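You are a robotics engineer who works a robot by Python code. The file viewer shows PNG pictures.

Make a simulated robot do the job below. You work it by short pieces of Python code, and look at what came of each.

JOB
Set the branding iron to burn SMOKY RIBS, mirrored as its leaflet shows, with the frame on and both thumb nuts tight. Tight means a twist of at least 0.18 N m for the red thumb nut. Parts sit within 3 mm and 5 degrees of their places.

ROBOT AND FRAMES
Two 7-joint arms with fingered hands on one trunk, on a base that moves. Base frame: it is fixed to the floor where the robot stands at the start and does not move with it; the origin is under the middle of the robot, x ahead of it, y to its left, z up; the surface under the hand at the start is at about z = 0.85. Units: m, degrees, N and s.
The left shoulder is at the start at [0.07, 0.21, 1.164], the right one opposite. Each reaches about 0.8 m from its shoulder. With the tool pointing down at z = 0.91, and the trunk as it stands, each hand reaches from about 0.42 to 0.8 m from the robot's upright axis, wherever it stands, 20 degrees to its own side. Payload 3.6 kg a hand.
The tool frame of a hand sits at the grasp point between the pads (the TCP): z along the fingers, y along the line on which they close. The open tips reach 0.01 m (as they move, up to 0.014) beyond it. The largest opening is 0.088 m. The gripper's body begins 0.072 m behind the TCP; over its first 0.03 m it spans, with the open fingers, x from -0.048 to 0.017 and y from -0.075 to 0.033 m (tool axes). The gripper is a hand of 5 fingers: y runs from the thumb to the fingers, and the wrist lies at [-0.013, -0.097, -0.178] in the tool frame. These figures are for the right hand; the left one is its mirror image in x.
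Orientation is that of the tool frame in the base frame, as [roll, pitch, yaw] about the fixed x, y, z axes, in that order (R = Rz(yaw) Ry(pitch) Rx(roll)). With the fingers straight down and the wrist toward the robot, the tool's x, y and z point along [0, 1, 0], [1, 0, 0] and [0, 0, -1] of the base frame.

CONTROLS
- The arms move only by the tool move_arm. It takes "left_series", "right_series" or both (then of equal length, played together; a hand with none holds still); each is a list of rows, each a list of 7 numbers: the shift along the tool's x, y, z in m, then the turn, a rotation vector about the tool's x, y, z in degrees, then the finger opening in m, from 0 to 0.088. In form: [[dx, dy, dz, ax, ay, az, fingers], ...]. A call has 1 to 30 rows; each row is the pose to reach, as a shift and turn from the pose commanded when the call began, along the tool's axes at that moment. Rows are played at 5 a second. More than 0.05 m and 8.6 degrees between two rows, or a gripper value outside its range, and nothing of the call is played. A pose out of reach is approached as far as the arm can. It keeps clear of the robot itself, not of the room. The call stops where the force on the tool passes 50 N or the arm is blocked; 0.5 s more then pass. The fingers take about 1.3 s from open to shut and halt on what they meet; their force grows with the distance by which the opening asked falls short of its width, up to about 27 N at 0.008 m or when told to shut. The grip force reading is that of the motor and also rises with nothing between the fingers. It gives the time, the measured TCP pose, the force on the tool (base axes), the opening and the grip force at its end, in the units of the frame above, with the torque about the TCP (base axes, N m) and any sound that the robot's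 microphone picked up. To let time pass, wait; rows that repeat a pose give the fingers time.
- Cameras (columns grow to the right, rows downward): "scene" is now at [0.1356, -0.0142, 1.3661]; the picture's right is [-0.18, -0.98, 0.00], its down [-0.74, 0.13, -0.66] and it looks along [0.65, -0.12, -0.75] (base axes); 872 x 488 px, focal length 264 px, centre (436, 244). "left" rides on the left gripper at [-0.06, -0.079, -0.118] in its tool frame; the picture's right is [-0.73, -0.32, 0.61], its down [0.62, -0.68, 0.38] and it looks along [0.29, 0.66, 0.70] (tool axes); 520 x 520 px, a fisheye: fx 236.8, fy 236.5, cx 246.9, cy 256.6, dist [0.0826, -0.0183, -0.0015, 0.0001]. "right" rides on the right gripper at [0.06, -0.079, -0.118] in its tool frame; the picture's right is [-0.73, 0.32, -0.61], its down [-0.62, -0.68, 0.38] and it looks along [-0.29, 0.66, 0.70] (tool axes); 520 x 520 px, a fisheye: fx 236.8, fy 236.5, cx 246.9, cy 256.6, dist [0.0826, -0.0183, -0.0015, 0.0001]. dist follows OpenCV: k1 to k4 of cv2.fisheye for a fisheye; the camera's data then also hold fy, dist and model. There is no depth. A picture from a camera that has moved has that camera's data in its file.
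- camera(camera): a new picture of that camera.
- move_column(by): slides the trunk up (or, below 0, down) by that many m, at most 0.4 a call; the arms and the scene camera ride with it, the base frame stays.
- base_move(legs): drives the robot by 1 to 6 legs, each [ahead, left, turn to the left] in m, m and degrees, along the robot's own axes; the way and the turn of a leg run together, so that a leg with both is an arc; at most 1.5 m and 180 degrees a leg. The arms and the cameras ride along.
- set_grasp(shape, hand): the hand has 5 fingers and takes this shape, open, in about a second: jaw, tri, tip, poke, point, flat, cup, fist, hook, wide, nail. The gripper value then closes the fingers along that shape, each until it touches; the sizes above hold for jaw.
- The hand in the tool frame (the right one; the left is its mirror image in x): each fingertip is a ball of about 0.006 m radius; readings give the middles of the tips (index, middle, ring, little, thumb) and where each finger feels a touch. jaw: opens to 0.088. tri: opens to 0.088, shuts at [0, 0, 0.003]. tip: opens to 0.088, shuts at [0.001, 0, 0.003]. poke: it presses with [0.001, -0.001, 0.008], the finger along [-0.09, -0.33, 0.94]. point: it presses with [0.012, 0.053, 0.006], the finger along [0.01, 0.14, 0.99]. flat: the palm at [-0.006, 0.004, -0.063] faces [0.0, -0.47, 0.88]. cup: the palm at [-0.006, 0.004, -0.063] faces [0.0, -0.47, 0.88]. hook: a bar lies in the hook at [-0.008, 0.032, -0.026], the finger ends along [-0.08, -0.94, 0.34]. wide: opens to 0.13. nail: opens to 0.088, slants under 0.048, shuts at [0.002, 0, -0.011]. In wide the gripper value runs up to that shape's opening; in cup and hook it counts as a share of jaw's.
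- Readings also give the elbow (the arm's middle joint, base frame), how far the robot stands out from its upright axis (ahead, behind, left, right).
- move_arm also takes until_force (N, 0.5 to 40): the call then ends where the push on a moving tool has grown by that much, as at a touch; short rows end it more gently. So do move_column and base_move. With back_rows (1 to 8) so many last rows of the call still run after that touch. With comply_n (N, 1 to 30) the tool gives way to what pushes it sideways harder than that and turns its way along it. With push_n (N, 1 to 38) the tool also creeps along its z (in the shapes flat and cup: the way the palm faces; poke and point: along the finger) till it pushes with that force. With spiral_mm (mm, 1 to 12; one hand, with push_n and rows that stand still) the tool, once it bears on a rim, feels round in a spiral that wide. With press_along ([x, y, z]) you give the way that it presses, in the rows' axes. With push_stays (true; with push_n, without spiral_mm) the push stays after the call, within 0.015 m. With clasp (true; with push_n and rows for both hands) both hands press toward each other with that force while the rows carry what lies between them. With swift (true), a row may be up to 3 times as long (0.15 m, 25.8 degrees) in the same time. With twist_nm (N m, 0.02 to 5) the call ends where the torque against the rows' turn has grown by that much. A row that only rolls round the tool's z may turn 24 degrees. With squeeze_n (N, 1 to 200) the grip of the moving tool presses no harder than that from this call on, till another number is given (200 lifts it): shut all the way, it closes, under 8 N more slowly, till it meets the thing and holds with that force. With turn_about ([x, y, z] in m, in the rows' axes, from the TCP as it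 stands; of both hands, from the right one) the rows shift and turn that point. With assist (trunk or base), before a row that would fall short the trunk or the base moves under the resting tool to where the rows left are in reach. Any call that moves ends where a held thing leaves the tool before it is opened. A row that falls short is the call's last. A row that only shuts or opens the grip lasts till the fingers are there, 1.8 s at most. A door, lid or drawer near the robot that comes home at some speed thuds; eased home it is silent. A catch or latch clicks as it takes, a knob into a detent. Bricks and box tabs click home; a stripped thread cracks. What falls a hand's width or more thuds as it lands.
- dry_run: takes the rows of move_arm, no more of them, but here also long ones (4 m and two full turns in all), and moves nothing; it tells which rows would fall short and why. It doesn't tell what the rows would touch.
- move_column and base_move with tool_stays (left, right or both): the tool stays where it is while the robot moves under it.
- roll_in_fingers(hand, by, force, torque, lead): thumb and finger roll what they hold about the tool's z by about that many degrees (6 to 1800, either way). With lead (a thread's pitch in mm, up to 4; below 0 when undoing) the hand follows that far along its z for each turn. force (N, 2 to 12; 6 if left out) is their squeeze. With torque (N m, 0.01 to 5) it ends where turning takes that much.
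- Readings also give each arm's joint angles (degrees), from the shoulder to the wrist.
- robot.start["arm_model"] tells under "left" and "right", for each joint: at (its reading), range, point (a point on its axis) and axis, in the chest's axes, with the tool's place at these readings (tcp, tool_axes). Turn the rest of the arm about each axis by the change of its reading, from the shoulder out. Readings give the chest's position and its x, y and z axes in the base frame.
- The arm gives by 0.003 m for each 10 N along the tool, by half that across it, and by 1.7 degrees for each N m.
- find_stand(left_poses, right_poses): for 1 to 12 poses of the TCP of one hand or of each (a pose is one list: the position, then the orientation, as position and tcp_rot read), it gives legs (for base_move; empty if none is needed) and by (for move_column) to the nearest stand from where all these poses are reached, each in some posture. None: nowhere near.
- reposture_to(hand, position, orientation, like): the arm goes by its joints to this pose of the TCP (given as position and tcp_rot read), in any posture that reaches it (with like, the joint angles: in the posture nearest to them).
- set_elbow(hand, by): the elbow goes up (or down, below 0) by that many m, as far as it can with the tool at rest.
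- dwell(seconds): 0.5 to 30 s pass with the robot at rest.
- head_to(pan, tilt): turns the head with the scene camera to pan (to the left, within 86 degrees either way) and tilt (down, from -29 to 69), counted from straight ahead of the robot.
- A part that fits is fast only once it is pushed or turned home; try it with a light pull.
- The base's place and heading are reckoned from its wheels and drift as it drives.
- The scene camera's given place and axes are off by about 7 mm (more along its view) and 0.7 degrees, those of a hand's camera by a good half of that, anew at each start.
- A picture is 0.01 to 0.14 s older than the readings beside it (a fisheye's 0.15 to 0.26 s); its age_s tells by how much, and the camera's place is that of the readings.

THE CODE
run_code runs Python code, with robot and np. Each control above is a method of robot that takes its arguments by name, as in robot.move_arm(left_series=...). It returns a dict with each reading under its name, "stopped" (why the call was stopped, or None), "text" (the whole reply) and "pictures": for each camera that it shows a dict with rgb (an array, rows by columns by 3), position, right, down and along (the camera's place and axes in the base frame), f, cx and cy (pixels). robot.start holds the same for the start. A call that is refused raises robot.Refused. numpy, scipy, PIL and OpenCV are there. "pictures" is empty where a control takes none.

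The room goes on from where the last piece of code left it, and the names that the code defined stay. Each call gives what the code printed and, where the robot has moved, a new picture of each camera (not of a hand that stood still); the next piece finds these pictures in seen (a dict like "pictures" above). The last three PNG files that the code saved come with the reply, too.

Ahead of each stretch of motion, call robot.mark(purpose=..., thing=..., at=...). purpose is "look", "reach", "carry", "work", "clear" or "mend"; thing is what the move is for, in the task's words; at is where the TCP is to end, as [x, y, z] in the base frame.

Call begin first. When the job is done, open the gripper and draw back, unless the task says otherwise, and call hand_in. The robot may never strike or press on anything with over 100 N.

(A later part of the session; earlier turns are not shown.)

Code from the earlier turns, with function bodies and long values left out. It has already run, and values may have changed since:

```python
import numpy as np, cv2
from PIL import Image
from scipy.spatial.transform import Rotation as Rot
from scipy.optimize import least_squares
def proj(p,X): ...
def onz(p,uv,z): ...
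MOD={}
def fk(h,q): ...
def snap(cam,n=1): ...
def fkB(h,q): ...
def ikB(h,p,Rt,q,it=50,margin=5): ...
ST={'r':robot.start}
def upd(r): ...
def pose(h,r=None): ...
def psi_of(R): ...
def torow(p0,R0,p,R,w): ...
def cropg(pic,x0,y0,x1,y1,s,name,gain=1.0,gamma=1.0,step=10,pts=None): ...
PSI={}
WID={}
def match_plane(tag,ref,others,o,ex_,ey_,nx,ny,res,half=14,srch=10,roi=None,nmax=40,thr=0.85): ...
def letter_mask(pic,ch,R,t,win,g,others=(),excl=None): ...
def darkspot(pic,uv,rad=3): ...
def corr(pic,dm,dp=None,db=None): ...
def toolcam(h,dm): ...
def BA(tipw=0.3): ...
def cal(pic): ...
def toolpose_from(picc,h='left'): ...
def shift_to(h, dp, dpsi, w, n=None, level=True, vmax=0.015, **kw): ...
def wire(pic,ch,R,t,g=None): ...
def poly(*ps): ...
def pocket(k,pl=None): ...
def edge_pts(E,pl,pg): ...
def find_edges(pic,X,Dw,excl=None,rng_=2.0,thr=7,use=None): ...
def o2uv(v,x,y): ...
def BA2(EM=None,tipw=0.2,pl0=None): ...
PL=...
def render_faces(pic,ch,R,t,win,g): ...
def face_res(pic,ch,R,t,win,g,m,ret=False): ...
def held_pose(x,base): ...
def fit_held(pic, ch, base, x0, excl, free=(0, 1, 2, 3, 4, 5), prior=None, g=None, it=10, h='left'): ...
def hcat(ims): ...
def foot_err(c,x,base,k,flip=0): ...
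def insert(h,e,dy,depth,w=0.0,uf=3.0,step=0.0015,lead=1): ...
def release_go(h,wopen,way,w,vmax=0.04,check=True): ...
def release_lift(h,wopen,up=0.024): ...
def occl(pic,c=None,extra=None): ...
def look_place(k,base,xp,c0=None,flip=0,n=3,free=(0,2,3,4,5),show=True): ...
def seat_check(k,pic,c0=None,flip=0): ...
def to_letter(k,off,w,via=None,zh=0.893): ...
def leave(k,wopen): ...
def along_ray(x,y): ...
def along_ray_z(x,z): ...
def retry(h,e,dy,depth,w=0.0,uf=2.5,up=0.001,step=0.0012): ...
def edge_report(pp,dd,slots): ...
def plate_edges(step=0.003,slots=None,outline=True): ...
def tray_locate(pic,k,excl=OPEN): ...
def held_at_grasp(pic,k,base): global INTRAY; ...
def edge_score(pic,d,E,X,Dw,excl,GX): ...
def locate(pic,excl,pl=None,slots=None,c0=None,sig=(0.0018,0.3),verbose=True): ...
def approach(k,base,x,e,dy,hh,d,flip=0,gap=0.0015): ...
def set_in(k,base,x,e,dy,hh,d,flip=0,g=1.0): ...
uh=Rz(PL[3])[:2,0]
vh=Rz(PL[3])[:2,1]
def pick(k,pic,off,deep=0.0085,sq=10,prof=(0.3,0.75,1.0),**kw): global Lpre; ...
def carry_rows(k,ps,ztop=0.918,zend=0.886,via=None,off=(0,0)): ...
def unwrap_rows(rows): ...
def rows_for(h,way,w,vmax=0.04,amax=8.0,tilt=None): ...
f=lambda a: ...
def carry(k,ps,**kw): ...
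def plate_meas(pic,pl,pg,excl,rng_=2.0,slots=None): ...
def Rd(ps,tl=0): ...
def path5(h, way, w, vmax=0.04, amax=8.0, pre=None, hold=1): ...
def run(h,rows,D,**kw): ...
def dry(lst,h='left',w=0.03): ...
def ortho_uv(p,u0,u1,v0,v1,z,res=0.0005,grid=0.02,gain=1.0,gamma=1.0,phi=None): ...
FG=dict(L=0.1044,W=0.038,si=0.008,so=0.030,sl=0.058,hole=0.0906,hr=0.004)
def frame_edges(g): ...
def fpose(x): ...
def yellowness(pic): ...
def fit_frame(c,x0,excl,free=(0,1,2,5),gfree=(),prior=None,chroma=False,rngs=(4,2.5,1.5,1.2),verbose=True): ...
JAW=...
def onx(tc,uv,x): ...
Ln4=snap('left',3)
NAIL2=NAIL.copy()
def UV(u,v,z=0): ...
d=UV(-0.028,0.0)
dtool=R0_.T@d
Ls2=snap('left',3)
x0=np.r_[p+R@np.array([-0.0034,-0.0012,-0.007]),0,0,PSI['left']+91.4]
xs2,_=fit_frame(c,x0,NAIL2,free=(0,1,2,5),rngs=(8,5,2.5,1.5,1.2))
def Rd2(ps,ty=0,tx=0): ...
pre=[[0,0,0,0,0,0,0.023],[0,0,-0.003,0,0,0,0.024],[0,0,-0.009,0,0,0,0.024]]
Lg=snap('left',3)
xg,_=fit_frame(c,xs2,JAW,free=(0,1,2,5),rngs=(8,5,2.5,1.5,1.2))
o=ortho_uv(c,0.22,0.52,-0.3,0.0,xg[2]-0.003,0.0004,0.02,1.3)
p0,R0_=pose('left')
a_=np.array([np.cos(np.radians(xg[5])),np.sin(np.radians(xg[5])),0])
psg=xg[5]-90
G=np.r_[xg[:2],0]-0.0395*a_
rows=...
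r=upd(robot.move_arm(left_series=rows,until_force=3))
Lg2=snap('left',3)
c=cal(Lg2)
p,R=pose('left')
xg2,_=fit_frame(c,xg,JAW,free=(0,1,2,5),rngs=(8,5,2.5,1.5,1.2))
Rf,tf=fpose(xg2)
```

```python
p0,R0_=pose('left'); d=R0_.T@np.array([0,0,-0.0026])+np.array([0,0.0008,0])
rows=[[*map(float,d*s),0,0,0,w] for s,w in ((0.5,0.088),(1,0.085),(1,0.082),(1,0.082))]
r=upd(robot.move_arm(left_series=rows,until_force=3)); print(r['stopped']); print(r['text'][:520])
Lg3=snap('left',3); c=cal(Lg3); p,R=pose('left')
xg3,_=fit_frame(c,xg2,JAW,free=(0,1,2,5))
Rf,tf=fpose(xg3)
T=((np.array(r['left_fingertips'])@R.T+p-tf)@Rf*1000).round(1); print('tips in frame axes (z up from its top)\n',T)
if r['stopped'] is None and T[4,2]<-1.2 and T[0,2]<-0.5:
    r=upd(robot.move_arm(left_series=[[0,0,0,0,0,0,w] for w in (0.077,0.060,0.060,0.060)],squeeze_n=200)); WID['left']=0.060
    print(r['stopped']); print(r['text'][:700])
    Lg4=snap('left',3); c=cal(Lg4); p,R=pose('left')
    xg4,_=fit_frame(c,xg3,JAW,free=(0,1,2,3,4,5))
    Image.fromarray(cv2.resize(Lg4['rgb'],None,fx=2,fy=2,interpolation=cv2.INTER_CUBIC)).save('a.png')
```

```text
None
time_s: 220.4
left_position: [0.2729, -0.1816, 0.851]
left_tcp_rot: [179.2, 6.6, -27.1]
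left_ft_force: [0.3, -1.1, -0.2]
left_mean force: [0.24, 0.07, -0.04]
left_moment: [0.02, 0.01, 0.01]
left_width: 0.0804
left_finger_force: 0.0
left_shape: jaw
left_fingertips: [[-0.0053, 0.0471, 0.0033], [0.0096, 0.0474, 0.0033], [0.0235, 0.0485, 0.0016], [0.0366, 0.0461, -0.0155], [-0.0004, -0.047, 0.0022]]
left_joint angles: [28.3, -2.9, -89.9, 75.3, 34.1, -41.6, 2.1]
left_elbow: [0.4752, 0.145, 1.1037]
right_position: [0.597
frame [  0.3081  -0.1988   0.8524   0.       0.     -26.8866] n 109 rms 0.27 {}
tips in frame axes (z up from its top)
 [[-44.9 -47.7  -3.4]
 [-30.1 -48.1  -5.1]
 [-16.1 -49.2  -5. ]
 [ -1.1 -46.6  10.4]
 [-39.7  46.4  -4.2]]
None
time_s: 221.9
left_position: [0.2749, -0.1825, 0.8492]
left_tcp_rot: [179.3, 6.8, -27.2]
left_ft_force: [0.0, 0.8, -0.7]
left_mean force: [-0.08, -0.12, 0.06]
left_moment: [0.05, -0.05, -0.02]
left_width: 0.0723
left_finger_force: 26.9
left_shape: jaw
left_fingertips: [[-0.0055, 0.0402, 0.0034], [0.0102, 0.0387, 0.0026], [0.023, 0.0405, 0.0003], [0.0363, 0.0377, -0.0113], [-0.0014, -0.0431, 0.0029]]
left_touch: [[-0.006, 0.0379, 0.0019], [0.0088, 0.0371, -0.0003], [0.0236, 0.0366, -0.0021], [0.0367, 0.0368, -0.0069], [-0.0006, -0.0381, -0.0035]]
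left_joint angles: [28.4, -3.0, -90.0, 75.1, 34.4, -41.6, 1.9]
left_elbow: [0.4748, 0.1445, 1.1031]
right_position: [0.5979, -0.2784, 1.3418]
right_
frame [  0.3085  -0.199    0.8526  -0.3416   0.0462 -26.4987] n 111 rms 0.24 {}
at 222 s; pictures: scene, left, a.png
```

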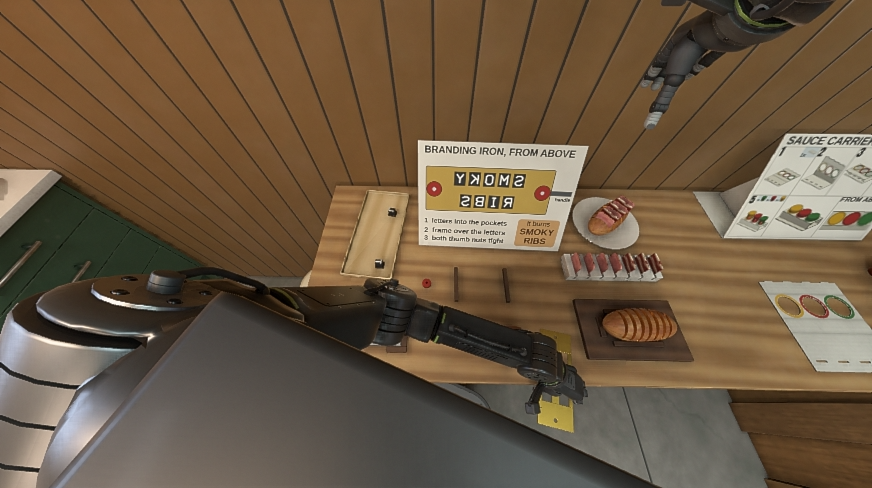

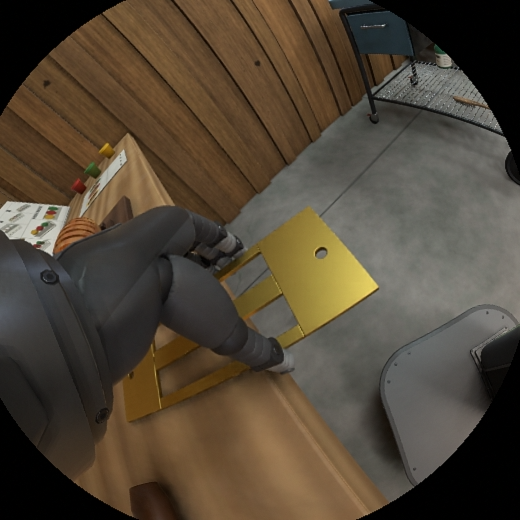

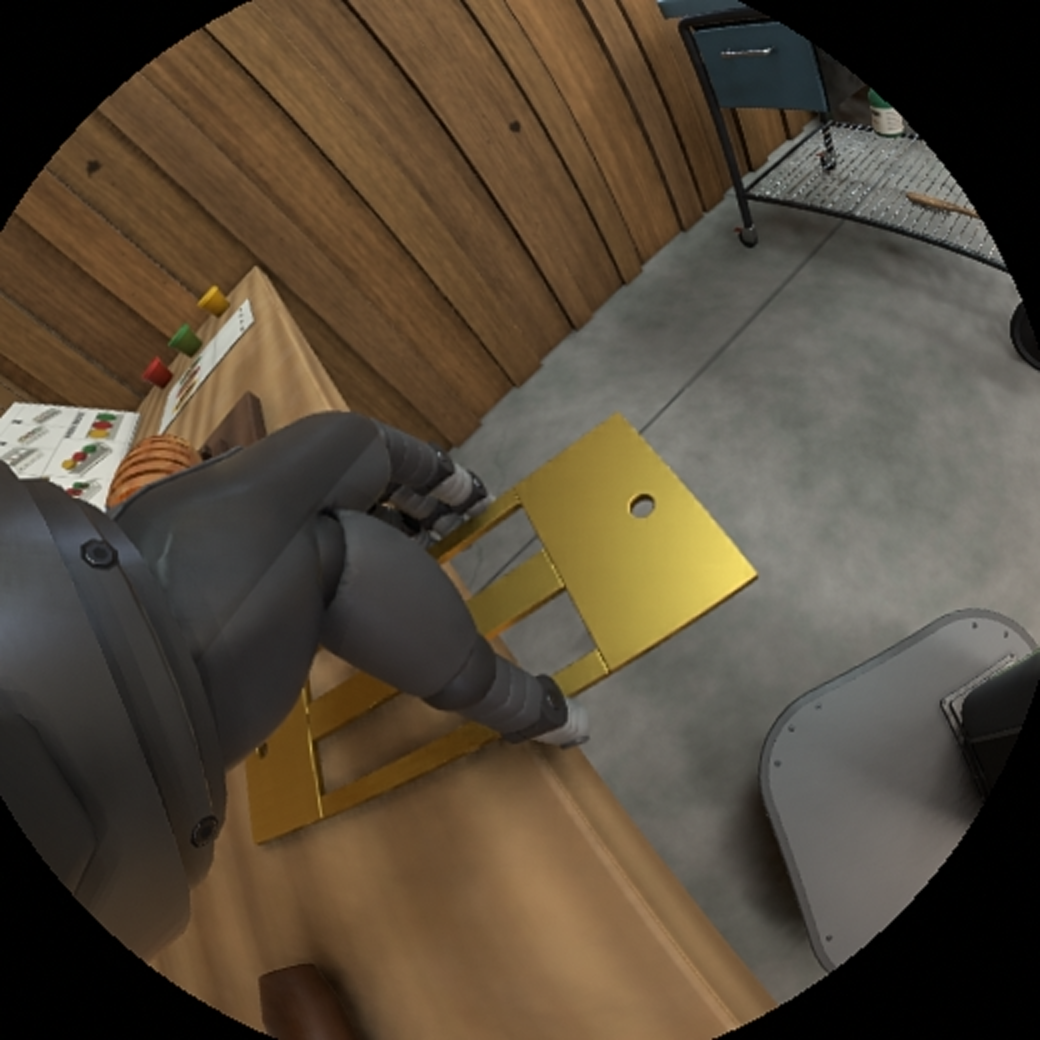

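```python
robot.mark(purpose='carry',thing='frame',at=[0.512,0.198,0.866])
p0,R0_=pose('left')
rows=[[*map(float,R0_.T@UV(du,0,dz)),0,0,0,0.060] for du,dz in ((0,0.002),(0,0.006),(0,0.012),(0.002,0.018),(0.009,0.024),(0.02,0.029),(0.034,0.032),(0.044,0.034),(0.048,0.035),(0.048,0.035),(0.048,0.035))]
r=upd(robot.move_arm(left_series=rows)); print(r['stopped']); print(r['text'][:700])
Lh=snap('left',3); c=cal(Lh); p,R=pose('left')
Rf,tf=fpose(xg4); Rrel=R0_.T@Rf; trel=R0_.T@(tf-p0)
def xfrom(R,t): return np.r_[t,Rot.from_matrix(R).as_euler('xyz',degrees=True)]
x0=xfrom(R@Rrel,p+R@trel); print('expected',x0)
xh,_=fit_frame(c,x0,JAW,free=(0,1,2,3,4,5),rngs=(10,6,4,2.5,1.5,1.2))
Image.fromarray(cv2.resize(Lh['rgb'],None,fx=2,fy=2,interpolation=cv2.INTER_CUBIC)).save('a.png')
```

```text
None
time_s: 224.2
left_position: [0.3212, -0.1951, 0.8856]
left_tcp_rot: [179.2, 7.0, -27.1]
left_ft_force: [1.2, -0.5, -2.6]
left_mean force: [0.17, -0.23, -3.25]
left_moment: [0.03, 0.12, 0.02]
left_width: 0.0719
left_finger_force: 26.6
left_shape: jaw
left_fingertips: [[-0.0055, 0.0402, 0.0034], [0.0092, 0.0388, 0.0035], [0.0228, 0.0423, 0.0006], [0.0365, 0.0363, -0.011], [0.0011, -0.0417, 0.003]]
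left_touch: [[-0.0048, 0.0382, -0.0038], [0.009, 0.0382, -0.002], [0.0227, 0.0384, -0.0002], -, [0.0013, -0.0384, -0.0032]]
left_joint angles: [34.1, 0.8, -86.7, 80.6, 41.9, -45.6, -1.3]
left_elbow: [0.5082, 0.1451, 1.1167]
right_position: [0.5977, -0.2785, 1.3418]
right_tcp_rot: [-179.9, -0.1, 54.6
expected [  0.3549  -0.2115   0.8889  -0.4384   0.2474 -26.3869]
frame [  0.3565  -0.2107   0.8814  -3.1208  13.2614 -26.4164] n 82 rms 0.25 {}
at 224 s; pictures: scene, left, a.png
```

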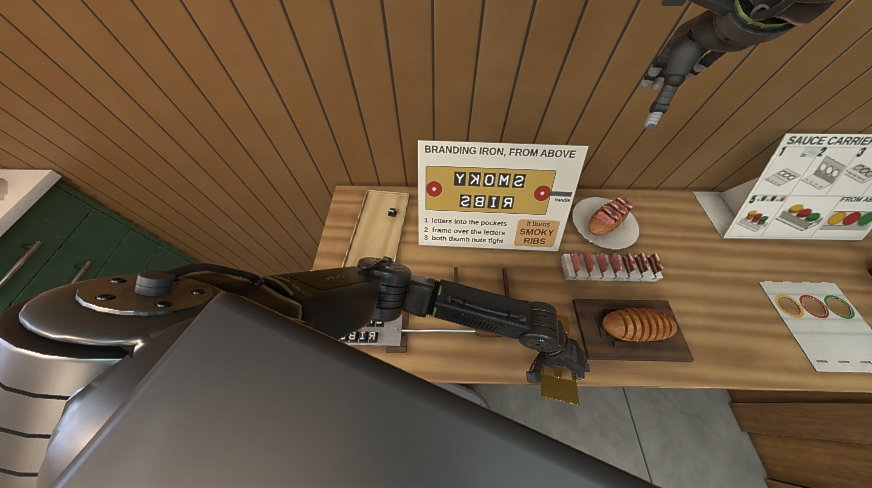

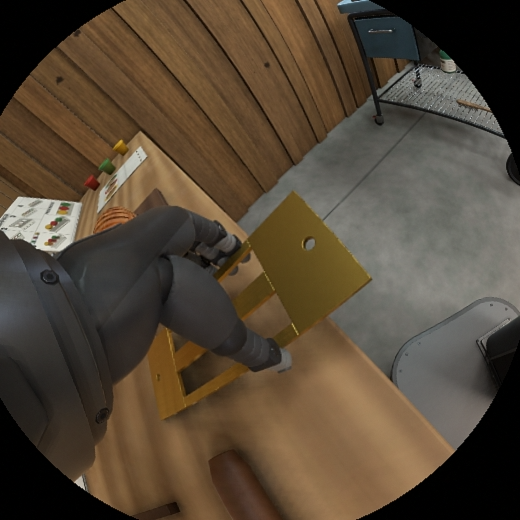

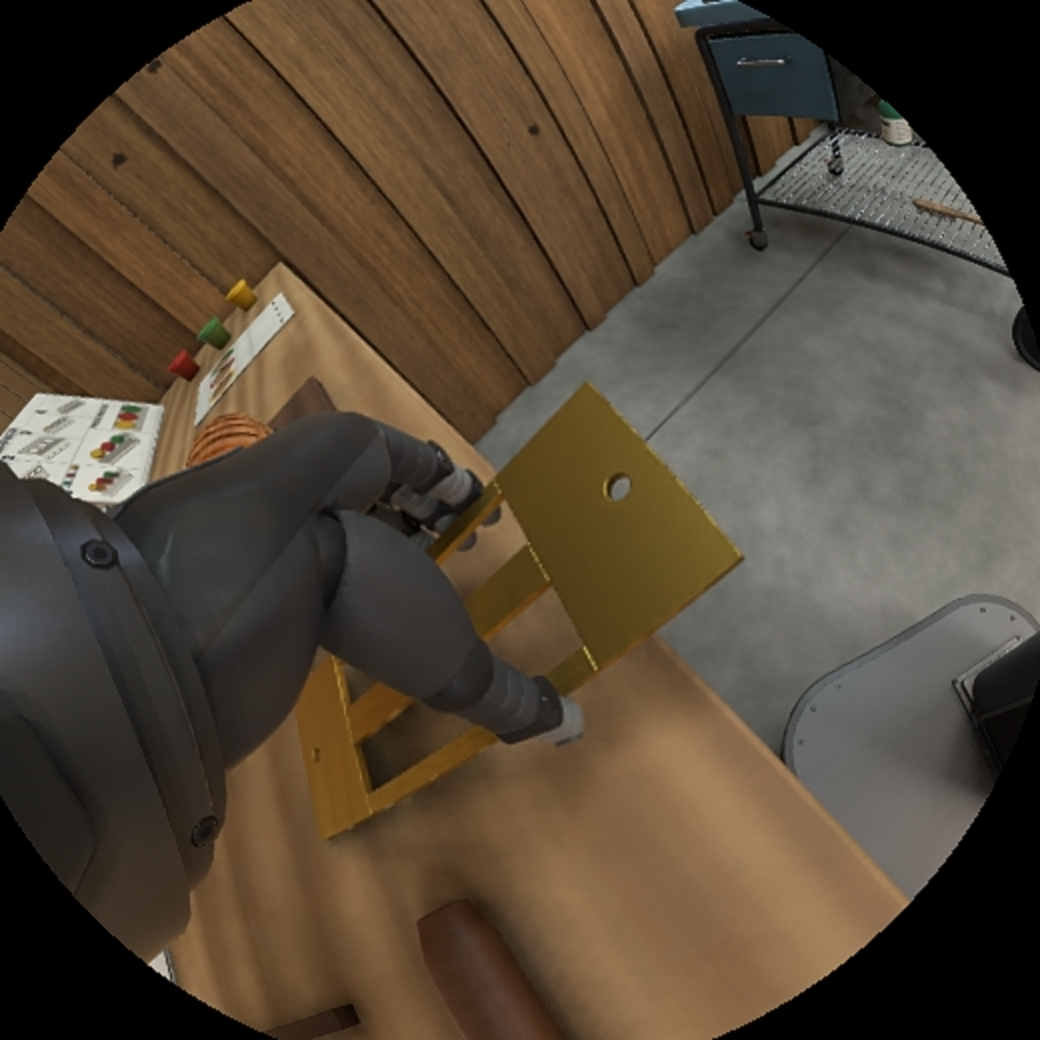

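```python
Lh2=snap('left',3); c=cal(Lh2)
xh2,_=fit_frame(c,xh,JAW,free=(0,1,2,3,4,5),rngs=(4,2.5,1.5,1.2))
xh2,_=fit_frame(c,xh2,JAW,free=(0,1,2,3,4,5),rngs=(2.5,1.5,1.2))
def drawframe(c,x,name,box=(130,170,400,440),s=4):
    P_,_,_=frame_edges(FG); Rf,tf=fpose(x); uv=proj(c,P_@Rf.T+tf)
    im=cropg(c,*box,s,None,gain=1.5,gamma=0.8,step=50)
    for u,v in uv: cv2.circle(im,(int(round((u-box[0])*s)),int(round((v-box[1])*s))),1,(255,0,255),-1)
    Image.fromarray(im).save(name)
drawframe(c,xh2,'a.png')
# rail height from the earlier hand pictures
im=hcat([cropg(Ln4,200,400,410,510,4,None,gain=1.5,gamma=0.8)]) if False else cropg(Ln4,200,400,410,510,5,'b.png',gain=1.5,gamma=0.8)
```

```text
frame [  0.3561  -0.2114   0.88    -3.7207  14.0627 -26.9121] n 98 rms 0.22 {}
frame [  0.3561  -0.2114   0.88    -3.7206  14.0628 -26.9121] n 98 rms 0.22 {}
at 224 s; pictures: a.png, b.png
```

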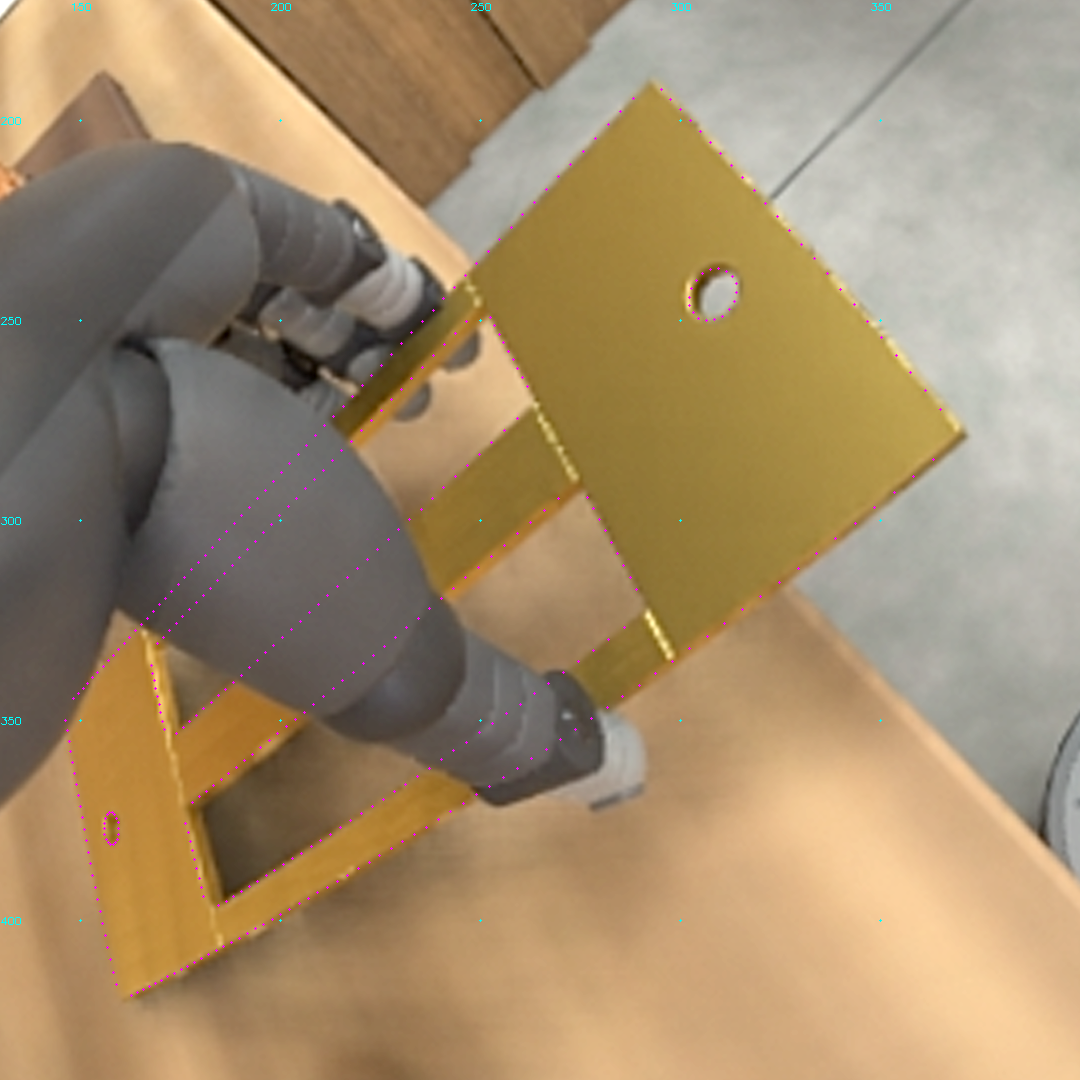

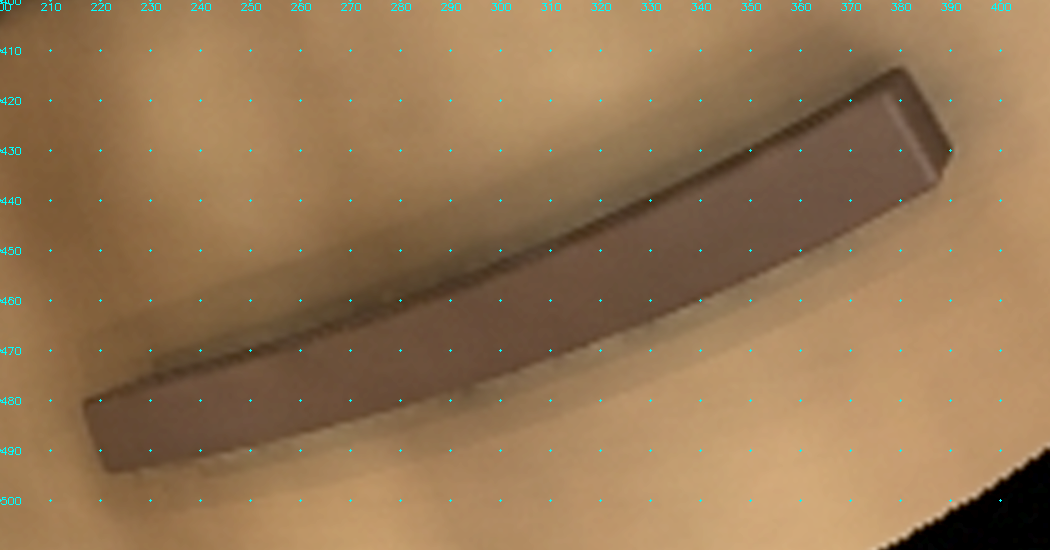

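```python
from scipy.interpolate import PchipInterpolator
def pathF(h,way,Rfun,w,vmax=0.025,amax=6.0,hold=2):
    # way: rows of parameters, first three are the TCP position; Rfun(params) gives the tool's rotation
    way=np.array(way,float); p0,R0=pose(h)
    def cost(A): d=np.diff(A,axis=0); return np.maximum(np.linalg.norm(d[:,:3],axis=1)/vmax,np.linalg.norm(d[:,3:],axis=1)/amax)
    s=np.r_[0,np.cumsum(np.maximum(cost(way),0.6))]; f=PchipInterpolator(s,way); ss=np.linspace(0,s[-1],600); c=np.r_[0,np.cumsum(cost(f(ss))+1e-6)]; T=c[-1]
    n=int(np.ceil(T+2.0)); inc=np.ones(n); inc[:2]=[0.3,0.7]; inc[-2:]=[0.7,0.3]; D=f(np.interp(np.cumsum(inc)/inc.sum()*T,c,ss))
    ws=np.broadcast_to(w,(len(D),)) if np.ndim(w)==0 else np.interp(np.linspace(0,1,len(D)),np.linspace(0,1,len(w)),w)
    rows=[torow(p0,R0,d[:3],Rfun(d),w_) for d,w_ in zip(D,ws)]; rows+=[list(rows[-1])]*min(hold,30-len(rows))
    return unwrap_rows(rows),D
p,R=pose('left'); Rf,tf=fpose(xh2); Rrel=R.T@Rf; trel=R.T@(tf-p); print(trel)
RfromF=lambda d: Rot.from_euler('xyz',d[3:6],degrees=True).as_matrix()@Rrel.T
way=[[*p,*xh2[3:6]],[*UV(0.385,-0.112,0.887),-2,6,-26],[*UV(0.45,-0.115,0.888),0,0,-18],[*UV(0.515,-0.11,0.888),0,0,2],[*UV(0.555,-0.08,0.888),0,0,38],[*UV(0.577,-0.02,0.886),0,0,68],[*UV(0.58,0.005,0.880),0,0,75.7]]
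rows,D=pathF('left',way,RfromF,0.060); print(len(rows))
t=robot.dry_run(left_series=rows)['text'].split('\n')[0]; print(t)
if 'every row is in reach' in t:
    robot.mark(purpose='mend',thing='frame',at=[*map(float,UV(0.58,0.005,0.861))])
    r=upd(robot.move_arm(left_series=rows)); print(r['stopped']); print(r['text'][:700])
    Lr=snap('left',3); c=cal(Lr); p,R=pose('left')
    x0=xfrom(R@Rrel,p+R@trel); print('expected',x0)
    xr,_=fit_frame(c,x0,JAW,free=(0,1,2,3,4,5),rngs=(10,6,4,2.5,1.5,1.2))
    drawframe(c,xr,'a.png',box=(60,120,480,520),s=3)
```

```text
[ 0.0389 -0.0014  0.0009]
24
every row is in reach
stopped in row 23 (left hand): the held thing left the tool; the commanded pose is now the measured one
time_s: 229.7
left_position: [0.5608, -0.1464, 0.8846]
left_tcp_rot: [-177.7, -6.7, 72.0]
left_ft_force: [0.3, 0.7, 0.6]
left_moment: [0.0, -0.02, -0.01]
left_width: 0.0581
left_finger_force: 0.0
left_shape: jaw
left_fingertips: [[-0.0051, 0.0364, 0.0032], [0.0089, 0.0356, 0.0029], [0.0227, 0.0367, 0.0002], [0.035, 0.0347, -0.0096], [0.0007, -0.0359, 0.0013]]
left_joint angles: [60.5, 2.4, -112.5, 77.8, 30.9, -81.5, 113.4]
left_elbow: [0.588, 0.102, 1.2098]
right_position: [0.598, -0.2791, 1.3413]
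right_tcp_rot: [-179.9, -0.2, 54.6]
right_ft_force: [0.1, 0.1, -0.2]
right_moment: [0.0, 0.0, 0.01]
right_width: 0.0878
right_finger_force: 0.1
right_shape: jaw
right_fingertips: [[0.0045, 0.0494, 
expected [ 0.5714 -0.1091  0.8883 -0.6863  0.3428 72.563 ]
frame [ 0.571  -0.1171  0.8833  5.3394 -5.7623 69.0053] n 26 rms 0.51 {}
at 230 s; pictures: scene, left, a.png
```

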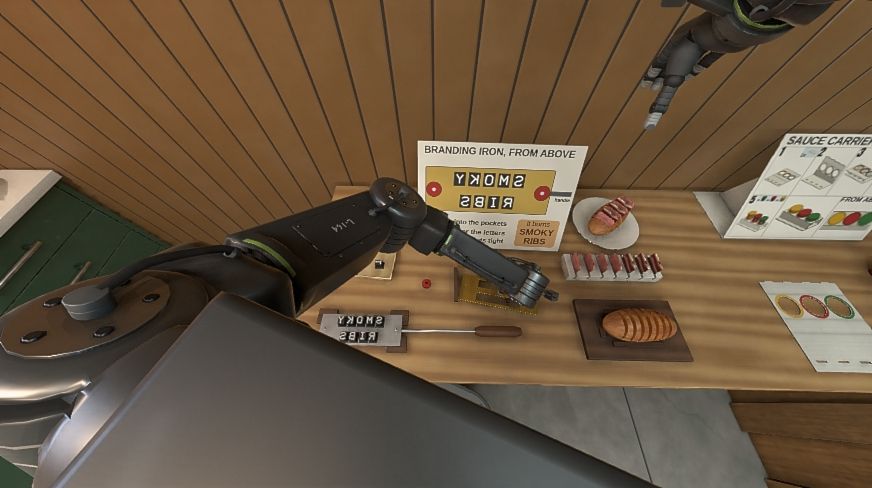

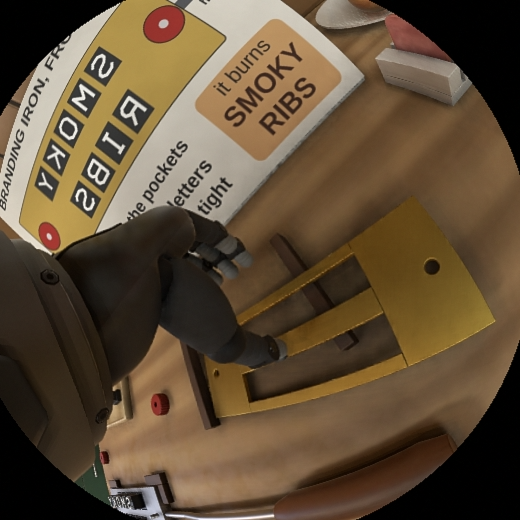

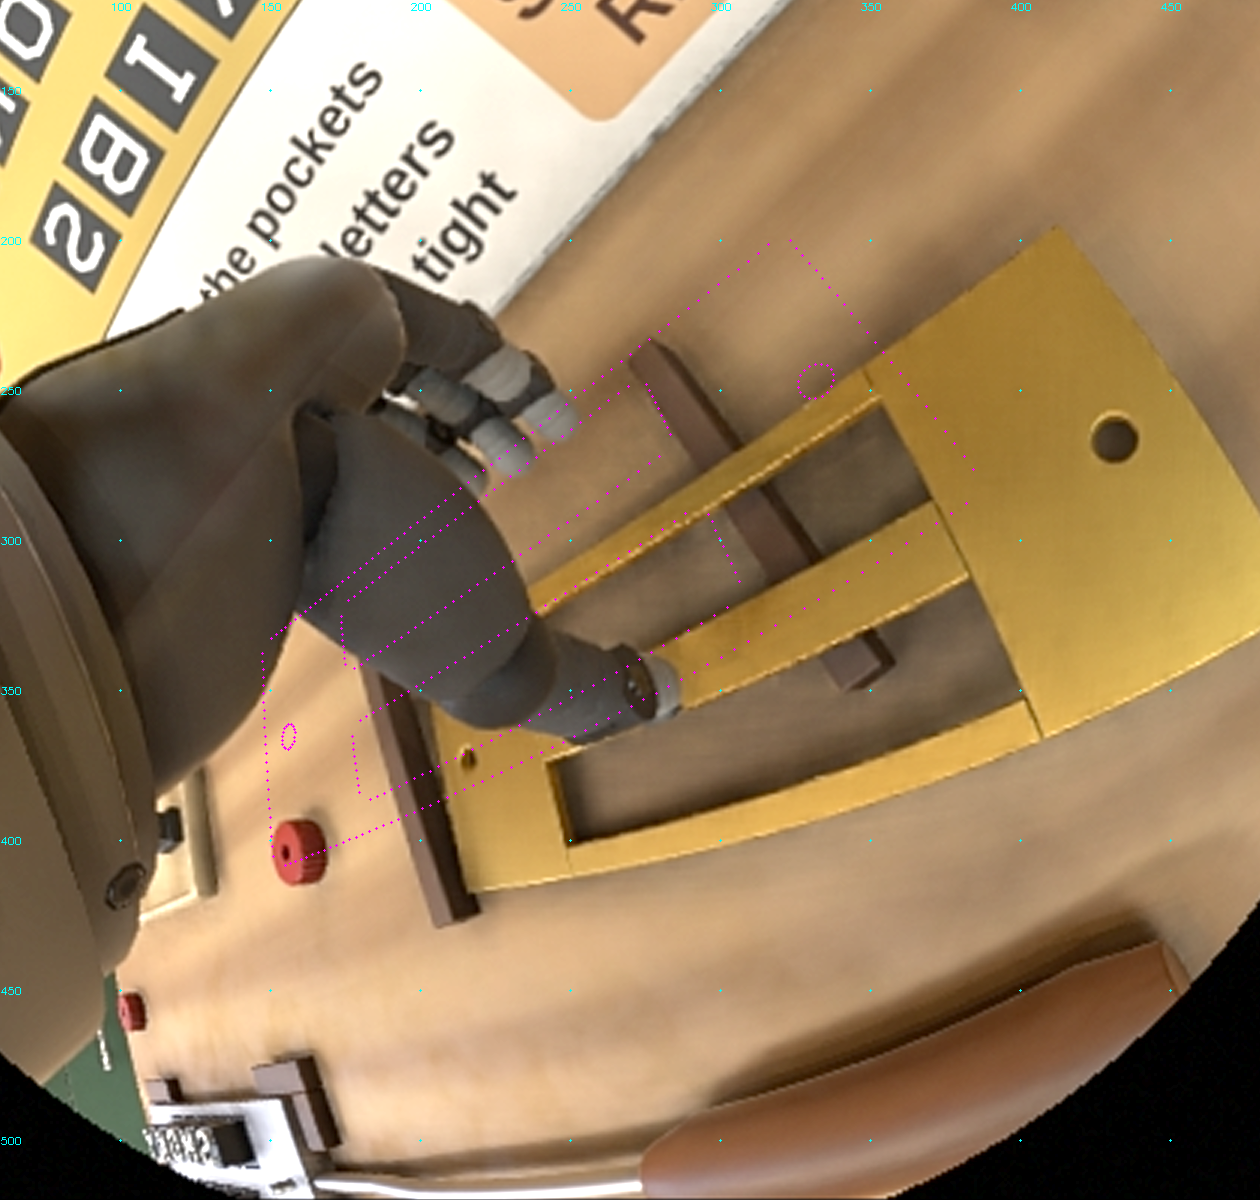

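```python
print([l for l in r['text'].split('\n') if 'sound' in l or 'heard' in l or 'micro' in l])
c=cal(Lr)
# corners picked in the picture
px=np.array([[411,196],[495,321],[216,416],[431.5,266],[215.5,373]],float)
Xf=np.array([[-FG['L'],-FG['W'],0],[-FG['L'],FG['W'],0],[FG['L'],FG['W'],0],[-FG['hole'],0,0],[FG['hole'],0,0]])
def f(x): Rf,tf=fpose(x); return (proj(c,Xf@Rf.T+tf)-px).ravel()
s=least_squares(f,[0.55,-0.14,0.86,0,4,70],x_scale=[1e-3]*3+[1]*3); print(s.x,s.fun.round(1))
JAW2=JAW.copy(); JAW2[225:285,195:260]=True; JAW2[328:370,235:292]=True
xr,_=fit_frame(c,s.x,JAW2,free=(0,1,2,3,4,5))
print('u,v',xr[:2]@uh[:2],xr[:2]@vh[:2])
drawframe(c,xr,'a.png',box=(150,170,510,450),s=3)
o=ortho_uv(c,0.42,0.70,-0.16,0.24,0.8565,0.0004,0.02,1.5); Image.fromarray(o).save('b.png')
Sc2=snap('scene',3); o=ortho_uv(Sc2,0.36,0.72,-0.2,0.36,0.8485,0.0005,0.04,1.2); Image.fromarray(o).save('c.png')
```

```text
[]
[ 0.5283 -0.14    0.8628 -0.852   4.728  61.7499] [ 1.3 -0.9 -0.8  0.  -0.4  1.  -0.7  0.2  0.6 -0.3]
frame [ 0.5279 -0.1399  0.8636 -1.1424  4.7614 61.8491] n 244 rms 0.34 {}
u,v 0.546090019783129 -0.004944871008909896
at 230 s; pictures: a.png, b.png, c.png
```

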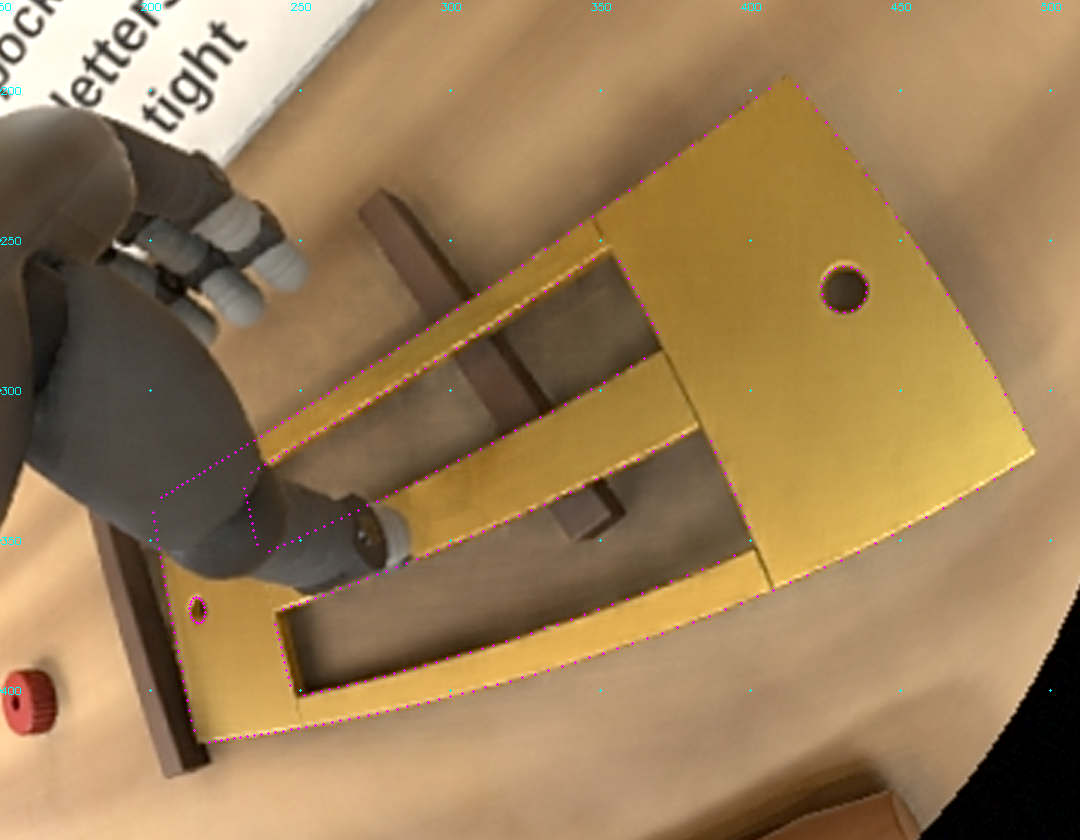

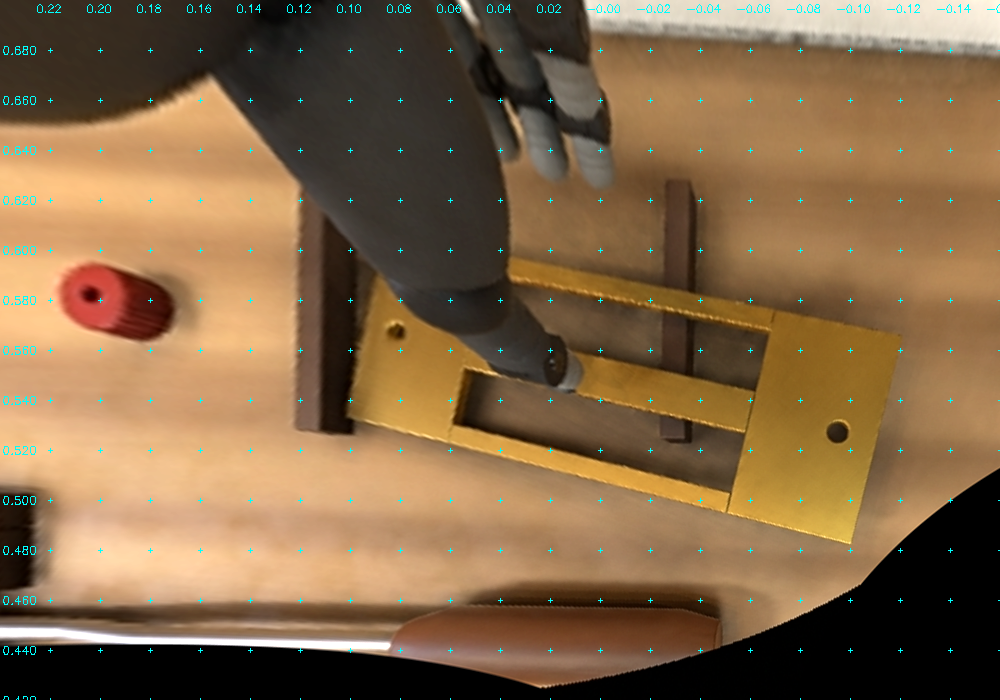

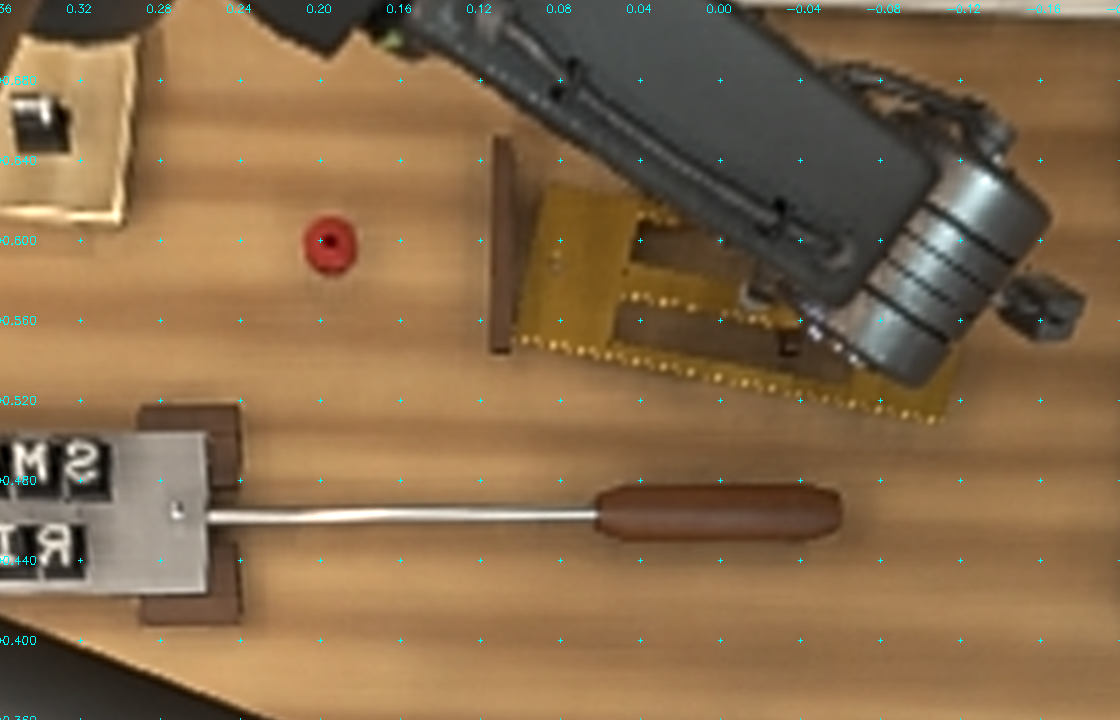

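```python
Rf,tf=fpose(xr); FLIP=np.diag([1.,-1,-1])
Rg=Rot.from_euler('xyz',[0,xr[4]+1.0,xr[5]],degrees=True).as_matrix()@FLIP
Gg=tf+Rf@np.array([0.0045,0,0]); Gg[2]=Gg[2]-0.002+0.001+0.0005
for nm,t_ in (('index',[-0.005,0.049,0.003]),('thumb',[0,-0.049,0.002])):
    w_=Gg+Rg@np.array(t_); print(nm,w_[:2]@uh[:2],w_[:2]@vh[:2],w_[2])
# rail top corners
for uv in ((277,234.5),(269.5,241),(343,349.5),(354,341.5)):
    w_=onz(c,np.array(uv),0.861); print('rail',w_[:2]@uh[:2],w_[:2]@vh[:2])
p0,R0_=pose('left')
Ep=np.array(PL[:3])+0.0045*np.r_[vh[:2],0]
print(dry([[*(Gg+[0,0,0.016]),0,Rg],[*Gg,0,Rg],[*(Gg+[0,0,0.03]),-26],[*UV(0.5,0.15,0.915),-18],[Ep[0],Ep[1],0.91,-14.3],[Ep[0],Ep[1],0.865,-14.3]]))
```

```text
index 0.5934804958344572 -0.017425622006447965 0.8602005087500461
thumb 0.49953428451097537 0.010926914299790536 0.8606935229152929
rail 0.6220698654416126 -0.036128893349356254
rail 0.6232323686968009 -0.027938576458969938
rail 0.5239178373686061 -0.026931094117606087
rail 0.5237376299441349 -0.03502675025093916
left hand would fall short: row 4, 5, 6 (row 4: joint 3, 6 at its end (1 is at the shoulder); short by 0.026 m and 1.0 degrees; another posture of the arm reaches the last pose; with assist the robot looks for a place from which the rows are in reach)
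at 230 s; pictures: scene
```

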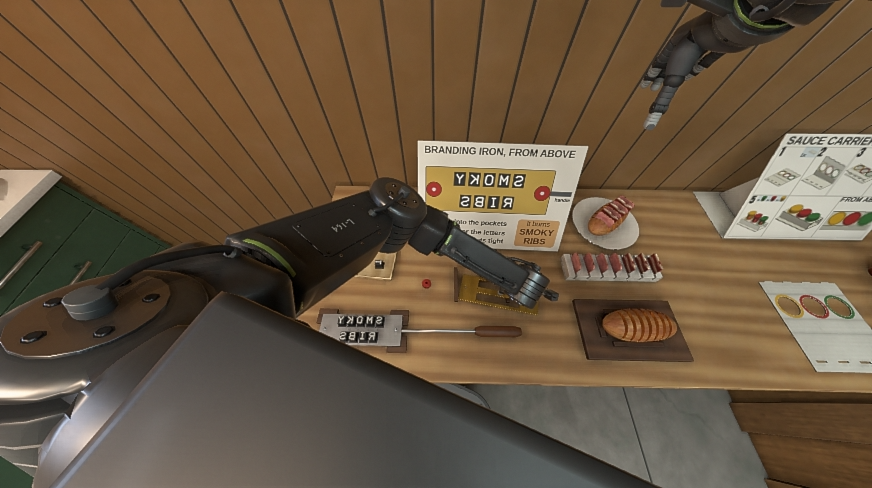

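```python
AM=robot.start['arm_model']['left']; print(AM)
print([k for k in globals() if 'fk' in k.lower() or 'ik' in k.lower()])
print(ST['r']['text'][-420:])
```

```text
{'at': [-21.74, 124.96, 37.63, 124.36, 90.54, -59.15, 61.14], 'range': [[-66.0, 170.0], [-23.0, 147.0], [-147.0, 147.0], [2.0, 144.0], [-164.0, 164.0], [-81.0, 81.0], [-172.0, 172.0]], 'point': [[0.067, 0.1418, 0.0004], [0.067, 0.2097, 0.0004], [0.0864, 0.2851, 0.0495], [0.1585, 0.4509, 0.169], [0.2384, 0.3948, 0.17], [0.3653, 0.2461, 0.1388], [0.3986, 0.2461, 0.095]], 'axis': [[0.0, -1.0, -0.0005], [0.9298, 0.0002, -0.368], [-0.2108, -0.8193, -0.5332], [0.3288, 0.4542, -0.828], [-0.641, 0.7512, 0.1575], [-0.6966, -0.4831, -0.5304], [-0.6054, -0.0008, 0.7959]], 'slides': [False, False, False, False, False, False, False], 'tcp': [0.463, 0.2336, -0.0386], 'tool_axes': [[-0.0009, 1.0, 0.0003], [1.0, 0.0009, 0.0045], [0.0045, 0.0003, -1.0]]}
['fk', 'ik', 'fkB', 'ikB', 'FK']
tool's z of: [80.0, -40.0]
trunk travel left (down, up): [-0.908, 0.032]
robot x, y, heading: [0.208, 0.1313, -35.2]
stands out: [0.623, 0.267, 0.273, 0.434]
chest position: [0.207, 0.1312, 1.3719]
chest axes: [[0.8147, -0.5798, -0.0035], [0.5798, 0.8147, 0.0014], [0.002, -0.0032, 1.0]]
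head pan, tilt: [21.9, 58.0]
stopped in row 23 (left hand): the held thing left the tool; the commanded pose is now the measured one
at 230 s; pictures: none, as the robot has not moved
```

```python
def chest():
    r=ST['r']; return np.array(r['chest position']),np.array(r['chest axes']).T
cp,cR=chest()
x,R_,_,_=fk('left',np.radians(ST['r']['left_joint angles'])); print('check',cp+cR@x,ST['r']['left_position'])
rng=np.random.default_rng(0)
def family(p,R,n=400,margin=0.5,show=True,dz=0):
    m=MOD['left']; q=rng.uniform(m['rng'][:,0],m['rng'][:,1],(n,7)); q,e=ikB('left',cR.T@(p-cp-[0,0,dz]),cR.T@R,q,it=80,margin=margin); q=q[e<1e-3]
    _,_,pts,_=fkB('left',q); el=pts[:,3]@cR.T+cp; q=np.degrees(q); out=[]
    for i in np.argsort(el[:,2]):
        if all(np.abs(q[i]-o[0]).max()>14 for o in out): out.append((q[i],el[i]))
    if show:
        for qq,e_ in out: print('  ',qq.round(0),'elbow',e_.round(3))
    return out
np.set_printoptions(suppress=True,linewidth=150)
print('grip'); F1=family(Gg,Rg)
print('iron high'); F2=family(np.array([Ep[0],Ep[1],0.90]),Rd(-14.3,-1))
print('iron low'); F3=family(np.array([Ep[0],Ep[1],0.864]),Rd(-14.3,-1))
```

```text
check [ 0.5589 -0.1456  0.8863] [0.5608, -0.1464, 0.8846]
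grip
   [  3.  -1. -43.  87. -26. -63.  58.] elbow [0.398 0.221 1.067]
   [   1.   -4.  -39.   87.  152.   62. -125.] elbow [0.381 0.217 1.068]
   [  10.    5.  -53.   87.  160.   67. -112.] elbow [0.442 0.227 1.072]
   [ -6. -13. -27.  87. -34. -56.  43.] elbow [0.333 0.198 1.075]
   [ 13.   7. -57.  87. -18. -68.  72.] elbow [0.459 0.227 1.076]
   [  -7.  -16.  -24.   87.  145.   53. -141.] elbow [0.318 0.19  1.08 ]
   [ 26.  13. -75.  87.  -8. -72.  87.] elbow [0.52  0.216 1.1  ]
   [ 37.  14. -90.  87.  -0. -73.  99.] elbow [0.56  0.196 1.129]
   [  50.   12. -107.   87.    9.  -72.  114.] elbow [0.592 0.162 1.169]
   [  60.    8. -121.   87. -163.   69.  -54.] elbow [0.604 0.127 1.207]
   [  64.    5. -127.   87.   20.  -68.  130.] elbow [0.605 0.111 1.222]
   [  71.   -1. -137.   87. -155.   64.  -40.] elbow [0.599 0.08  1.251]
   [  73.   -4. -141.   87.   27.  -62.  144.] elbow [0.594 0.066 1.263]
iron high
   [-50. -22.  22. 131.  15. -42. -16.] elbow [0.155 0.295 1.168]
   [-54. -12.  15. 131.   6. -40.   2.] elbow [0.165 0.352 1.173]
   [-57.  -1.   9. 131.  -4. -39.  20.] elbow [0.188 0.404 1.18 ]
   [-58.   8.   5. 131. -11. -41.  35.] elbow [0.215 0.442 1.186]
   [ -58.   16.    1.  131.  163.   42. -134.] elbow [0.24  0.468 1.192]
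   [-58.  20.  -1. 131. -19. -44.  52.] elbow [0.255 0.481 1.195]
   [ -58.   27.   -5.  131.  157.   47. -118.] elbow [0.287 0.501 1.202]
   [-56.  36. -10. 131. -27. -50.  73.] elbow [0.327 0.519 1.21 ]
   [-54.  43. -15. 131. 151.  54. -98.] elbow [0.362 0.528 1.216]
   [-50.  52. -23. 131. -31. -59.  92.] elbow [0.41  0.532 1.224]
   [-46.  56. -29. 131. 149.  62. -83.] elbow [0.434 0.531 1.228]
   [137. 121. 146. 131. 148.  64. -79.] elbow [0.452 0.528 1.231]
   [138. 120. 146. 131. -32. -64. 101.] elbow [0.454 0.528 1.232]
   [-34.  64. -44. 131. -32. -67. 107.] elbow [0.483 0.521 1.236]
   [-34.  64. -44. 131. 148.  67. -73.] elbow [0.483 0.521 1.236]
   [-21.  68. -60. 131. 149.  71. -67.] elbow [0.514 0.509 1.24 ]
   [162. 111. 117. 131. -31. -71. 114.] elbow [0.52  0.506 1.241]
   [163. 111. 116. 131. 149.  72. -65.] elbow [0.521 0.505 1.241]
   [ -7.  70. -75. 131. 150.  73. -62.] elbow [0.538 0.497 1.244]
   [ -8.  70. -75. 131. -30. -73. 118.] elbow [0.538 0.497 1.244]
   [  7.  71. -91. 131. 150.  76. -58.] elbow [0.558 0.484 1.246]
   [  7.  71. -91. 131. -30. -76. 123.] elbow [0.558 0.483 1.246]
   [  21.   70. -107.  131.  -29.  -78.  127.] elbow [0.577 0.469 1.249]
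   [  32.   69. -120.  131.  152.   80.  -49.] elbow [0.593 0.454 1.25 ]
iron low
   [ -47.  -22.   24.  123. -163.   37.  160.] elbow [0.164 0.289 1.157]
   [-47. -22.  24. 123.  17. -37. -20.] elbow [0.164 0.289 1.157]
   [-50. -15.  18. 123.  10. -35.  -5.] elbow [0.17 0.33 1.16]
   [-52.  -7.  13. 123.   1. -34.   9.] elbow [0.182 0.368 1.164]
   [ -55.   11.    2.  123.  163.   37. -137.] elbow [0.232 0.446 1.175]
   [-55.  14.   0. 123. -19. -38.  47.] elbow [0.241 0.455 1.177]
   [-54.  24.  -6. 123. -26. -42.  63.] elbow [0.283 0.486 1.185]
   [ -54.   29.   -9.  123.  152.   44. -111.] elbow [0.303 0.497 1.188]
   [-52.  35. -14. 123. -30. -47.  77.] elbow [0.333 0.509 1.194]
   [-49.  43. -20. 123. 148.  51. -94.] elbow [0.37  0.518 1.2  ]
   [-47.  47. -25. 123. -33. -54.  92.] elbow [0.394 0.521 1.203]
   [139. 127. 146. 123. 146.  58. -81.] elbow [0.43  0.52  1.209]
   [139. 127. 146. 123. -34. -58.  99.] elbow [0.43  0.52  1.209]
   [-38.  55. -37. 123. 146.  60. -78.] elbow [0.443 0.519 1.211]
   [-35.  57. -41. 123. -34. -61. 105.] elbow [0.456 0.516 1.213]
   [151. 119. 130. 123. -33. -64. 109.] elbow [0.479 0.51  1.216]
   [153. 118. 128. 123. 147.  65. -70.] elbow [0.485 0.509 1.216]
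   [-26.  62. -54. 123. 147.  65. -69.] elbow [0.488 0.508 1.217]
   [-21.  64. -60. 123. -33. -67. 114.] elbow [0.501 0.503 1.219]
   [165. 115. 114. 123. -33. -68. 116.] elbow [0.514 0.497 1.22 ]
   [167. 115. 111. 123. 148.  69. -63.] elbow [0.519 0.495 1.221]
   [-10.  66. -72. 123. 148.  70. -61.] elbow [0.524 0.492 1.221]
   [ -7.  66. -76. 123. -32. -70. 120.] elbow [0.53  0.489 1.222]
   [  6.  67. -91. 123. 149.  73. -55.] elbow [0.552 0.474 1.225]
   [  8.  66. -93. 123. -31. -74. 125.] elbow [0.555 0.472 1.225]
   [  23.   65. -111.  123.  -29.  -77.  131.] elbow [0.58  0.451 1.228]
   [  25.   65. -113.  123.  151.   77.  -48.] elbow [0.582 0.449 1.228]
   [  36.   62. -126.  123.  -27.  -80.  137.] elbow [0.601 0.428 1.23 ]
   [  37.   62. -128.  123.  153.   80.  -42.] elbow [0.604 0.424 1.23 ]
at 230 s; pictures: none, as the robot has not moved
```

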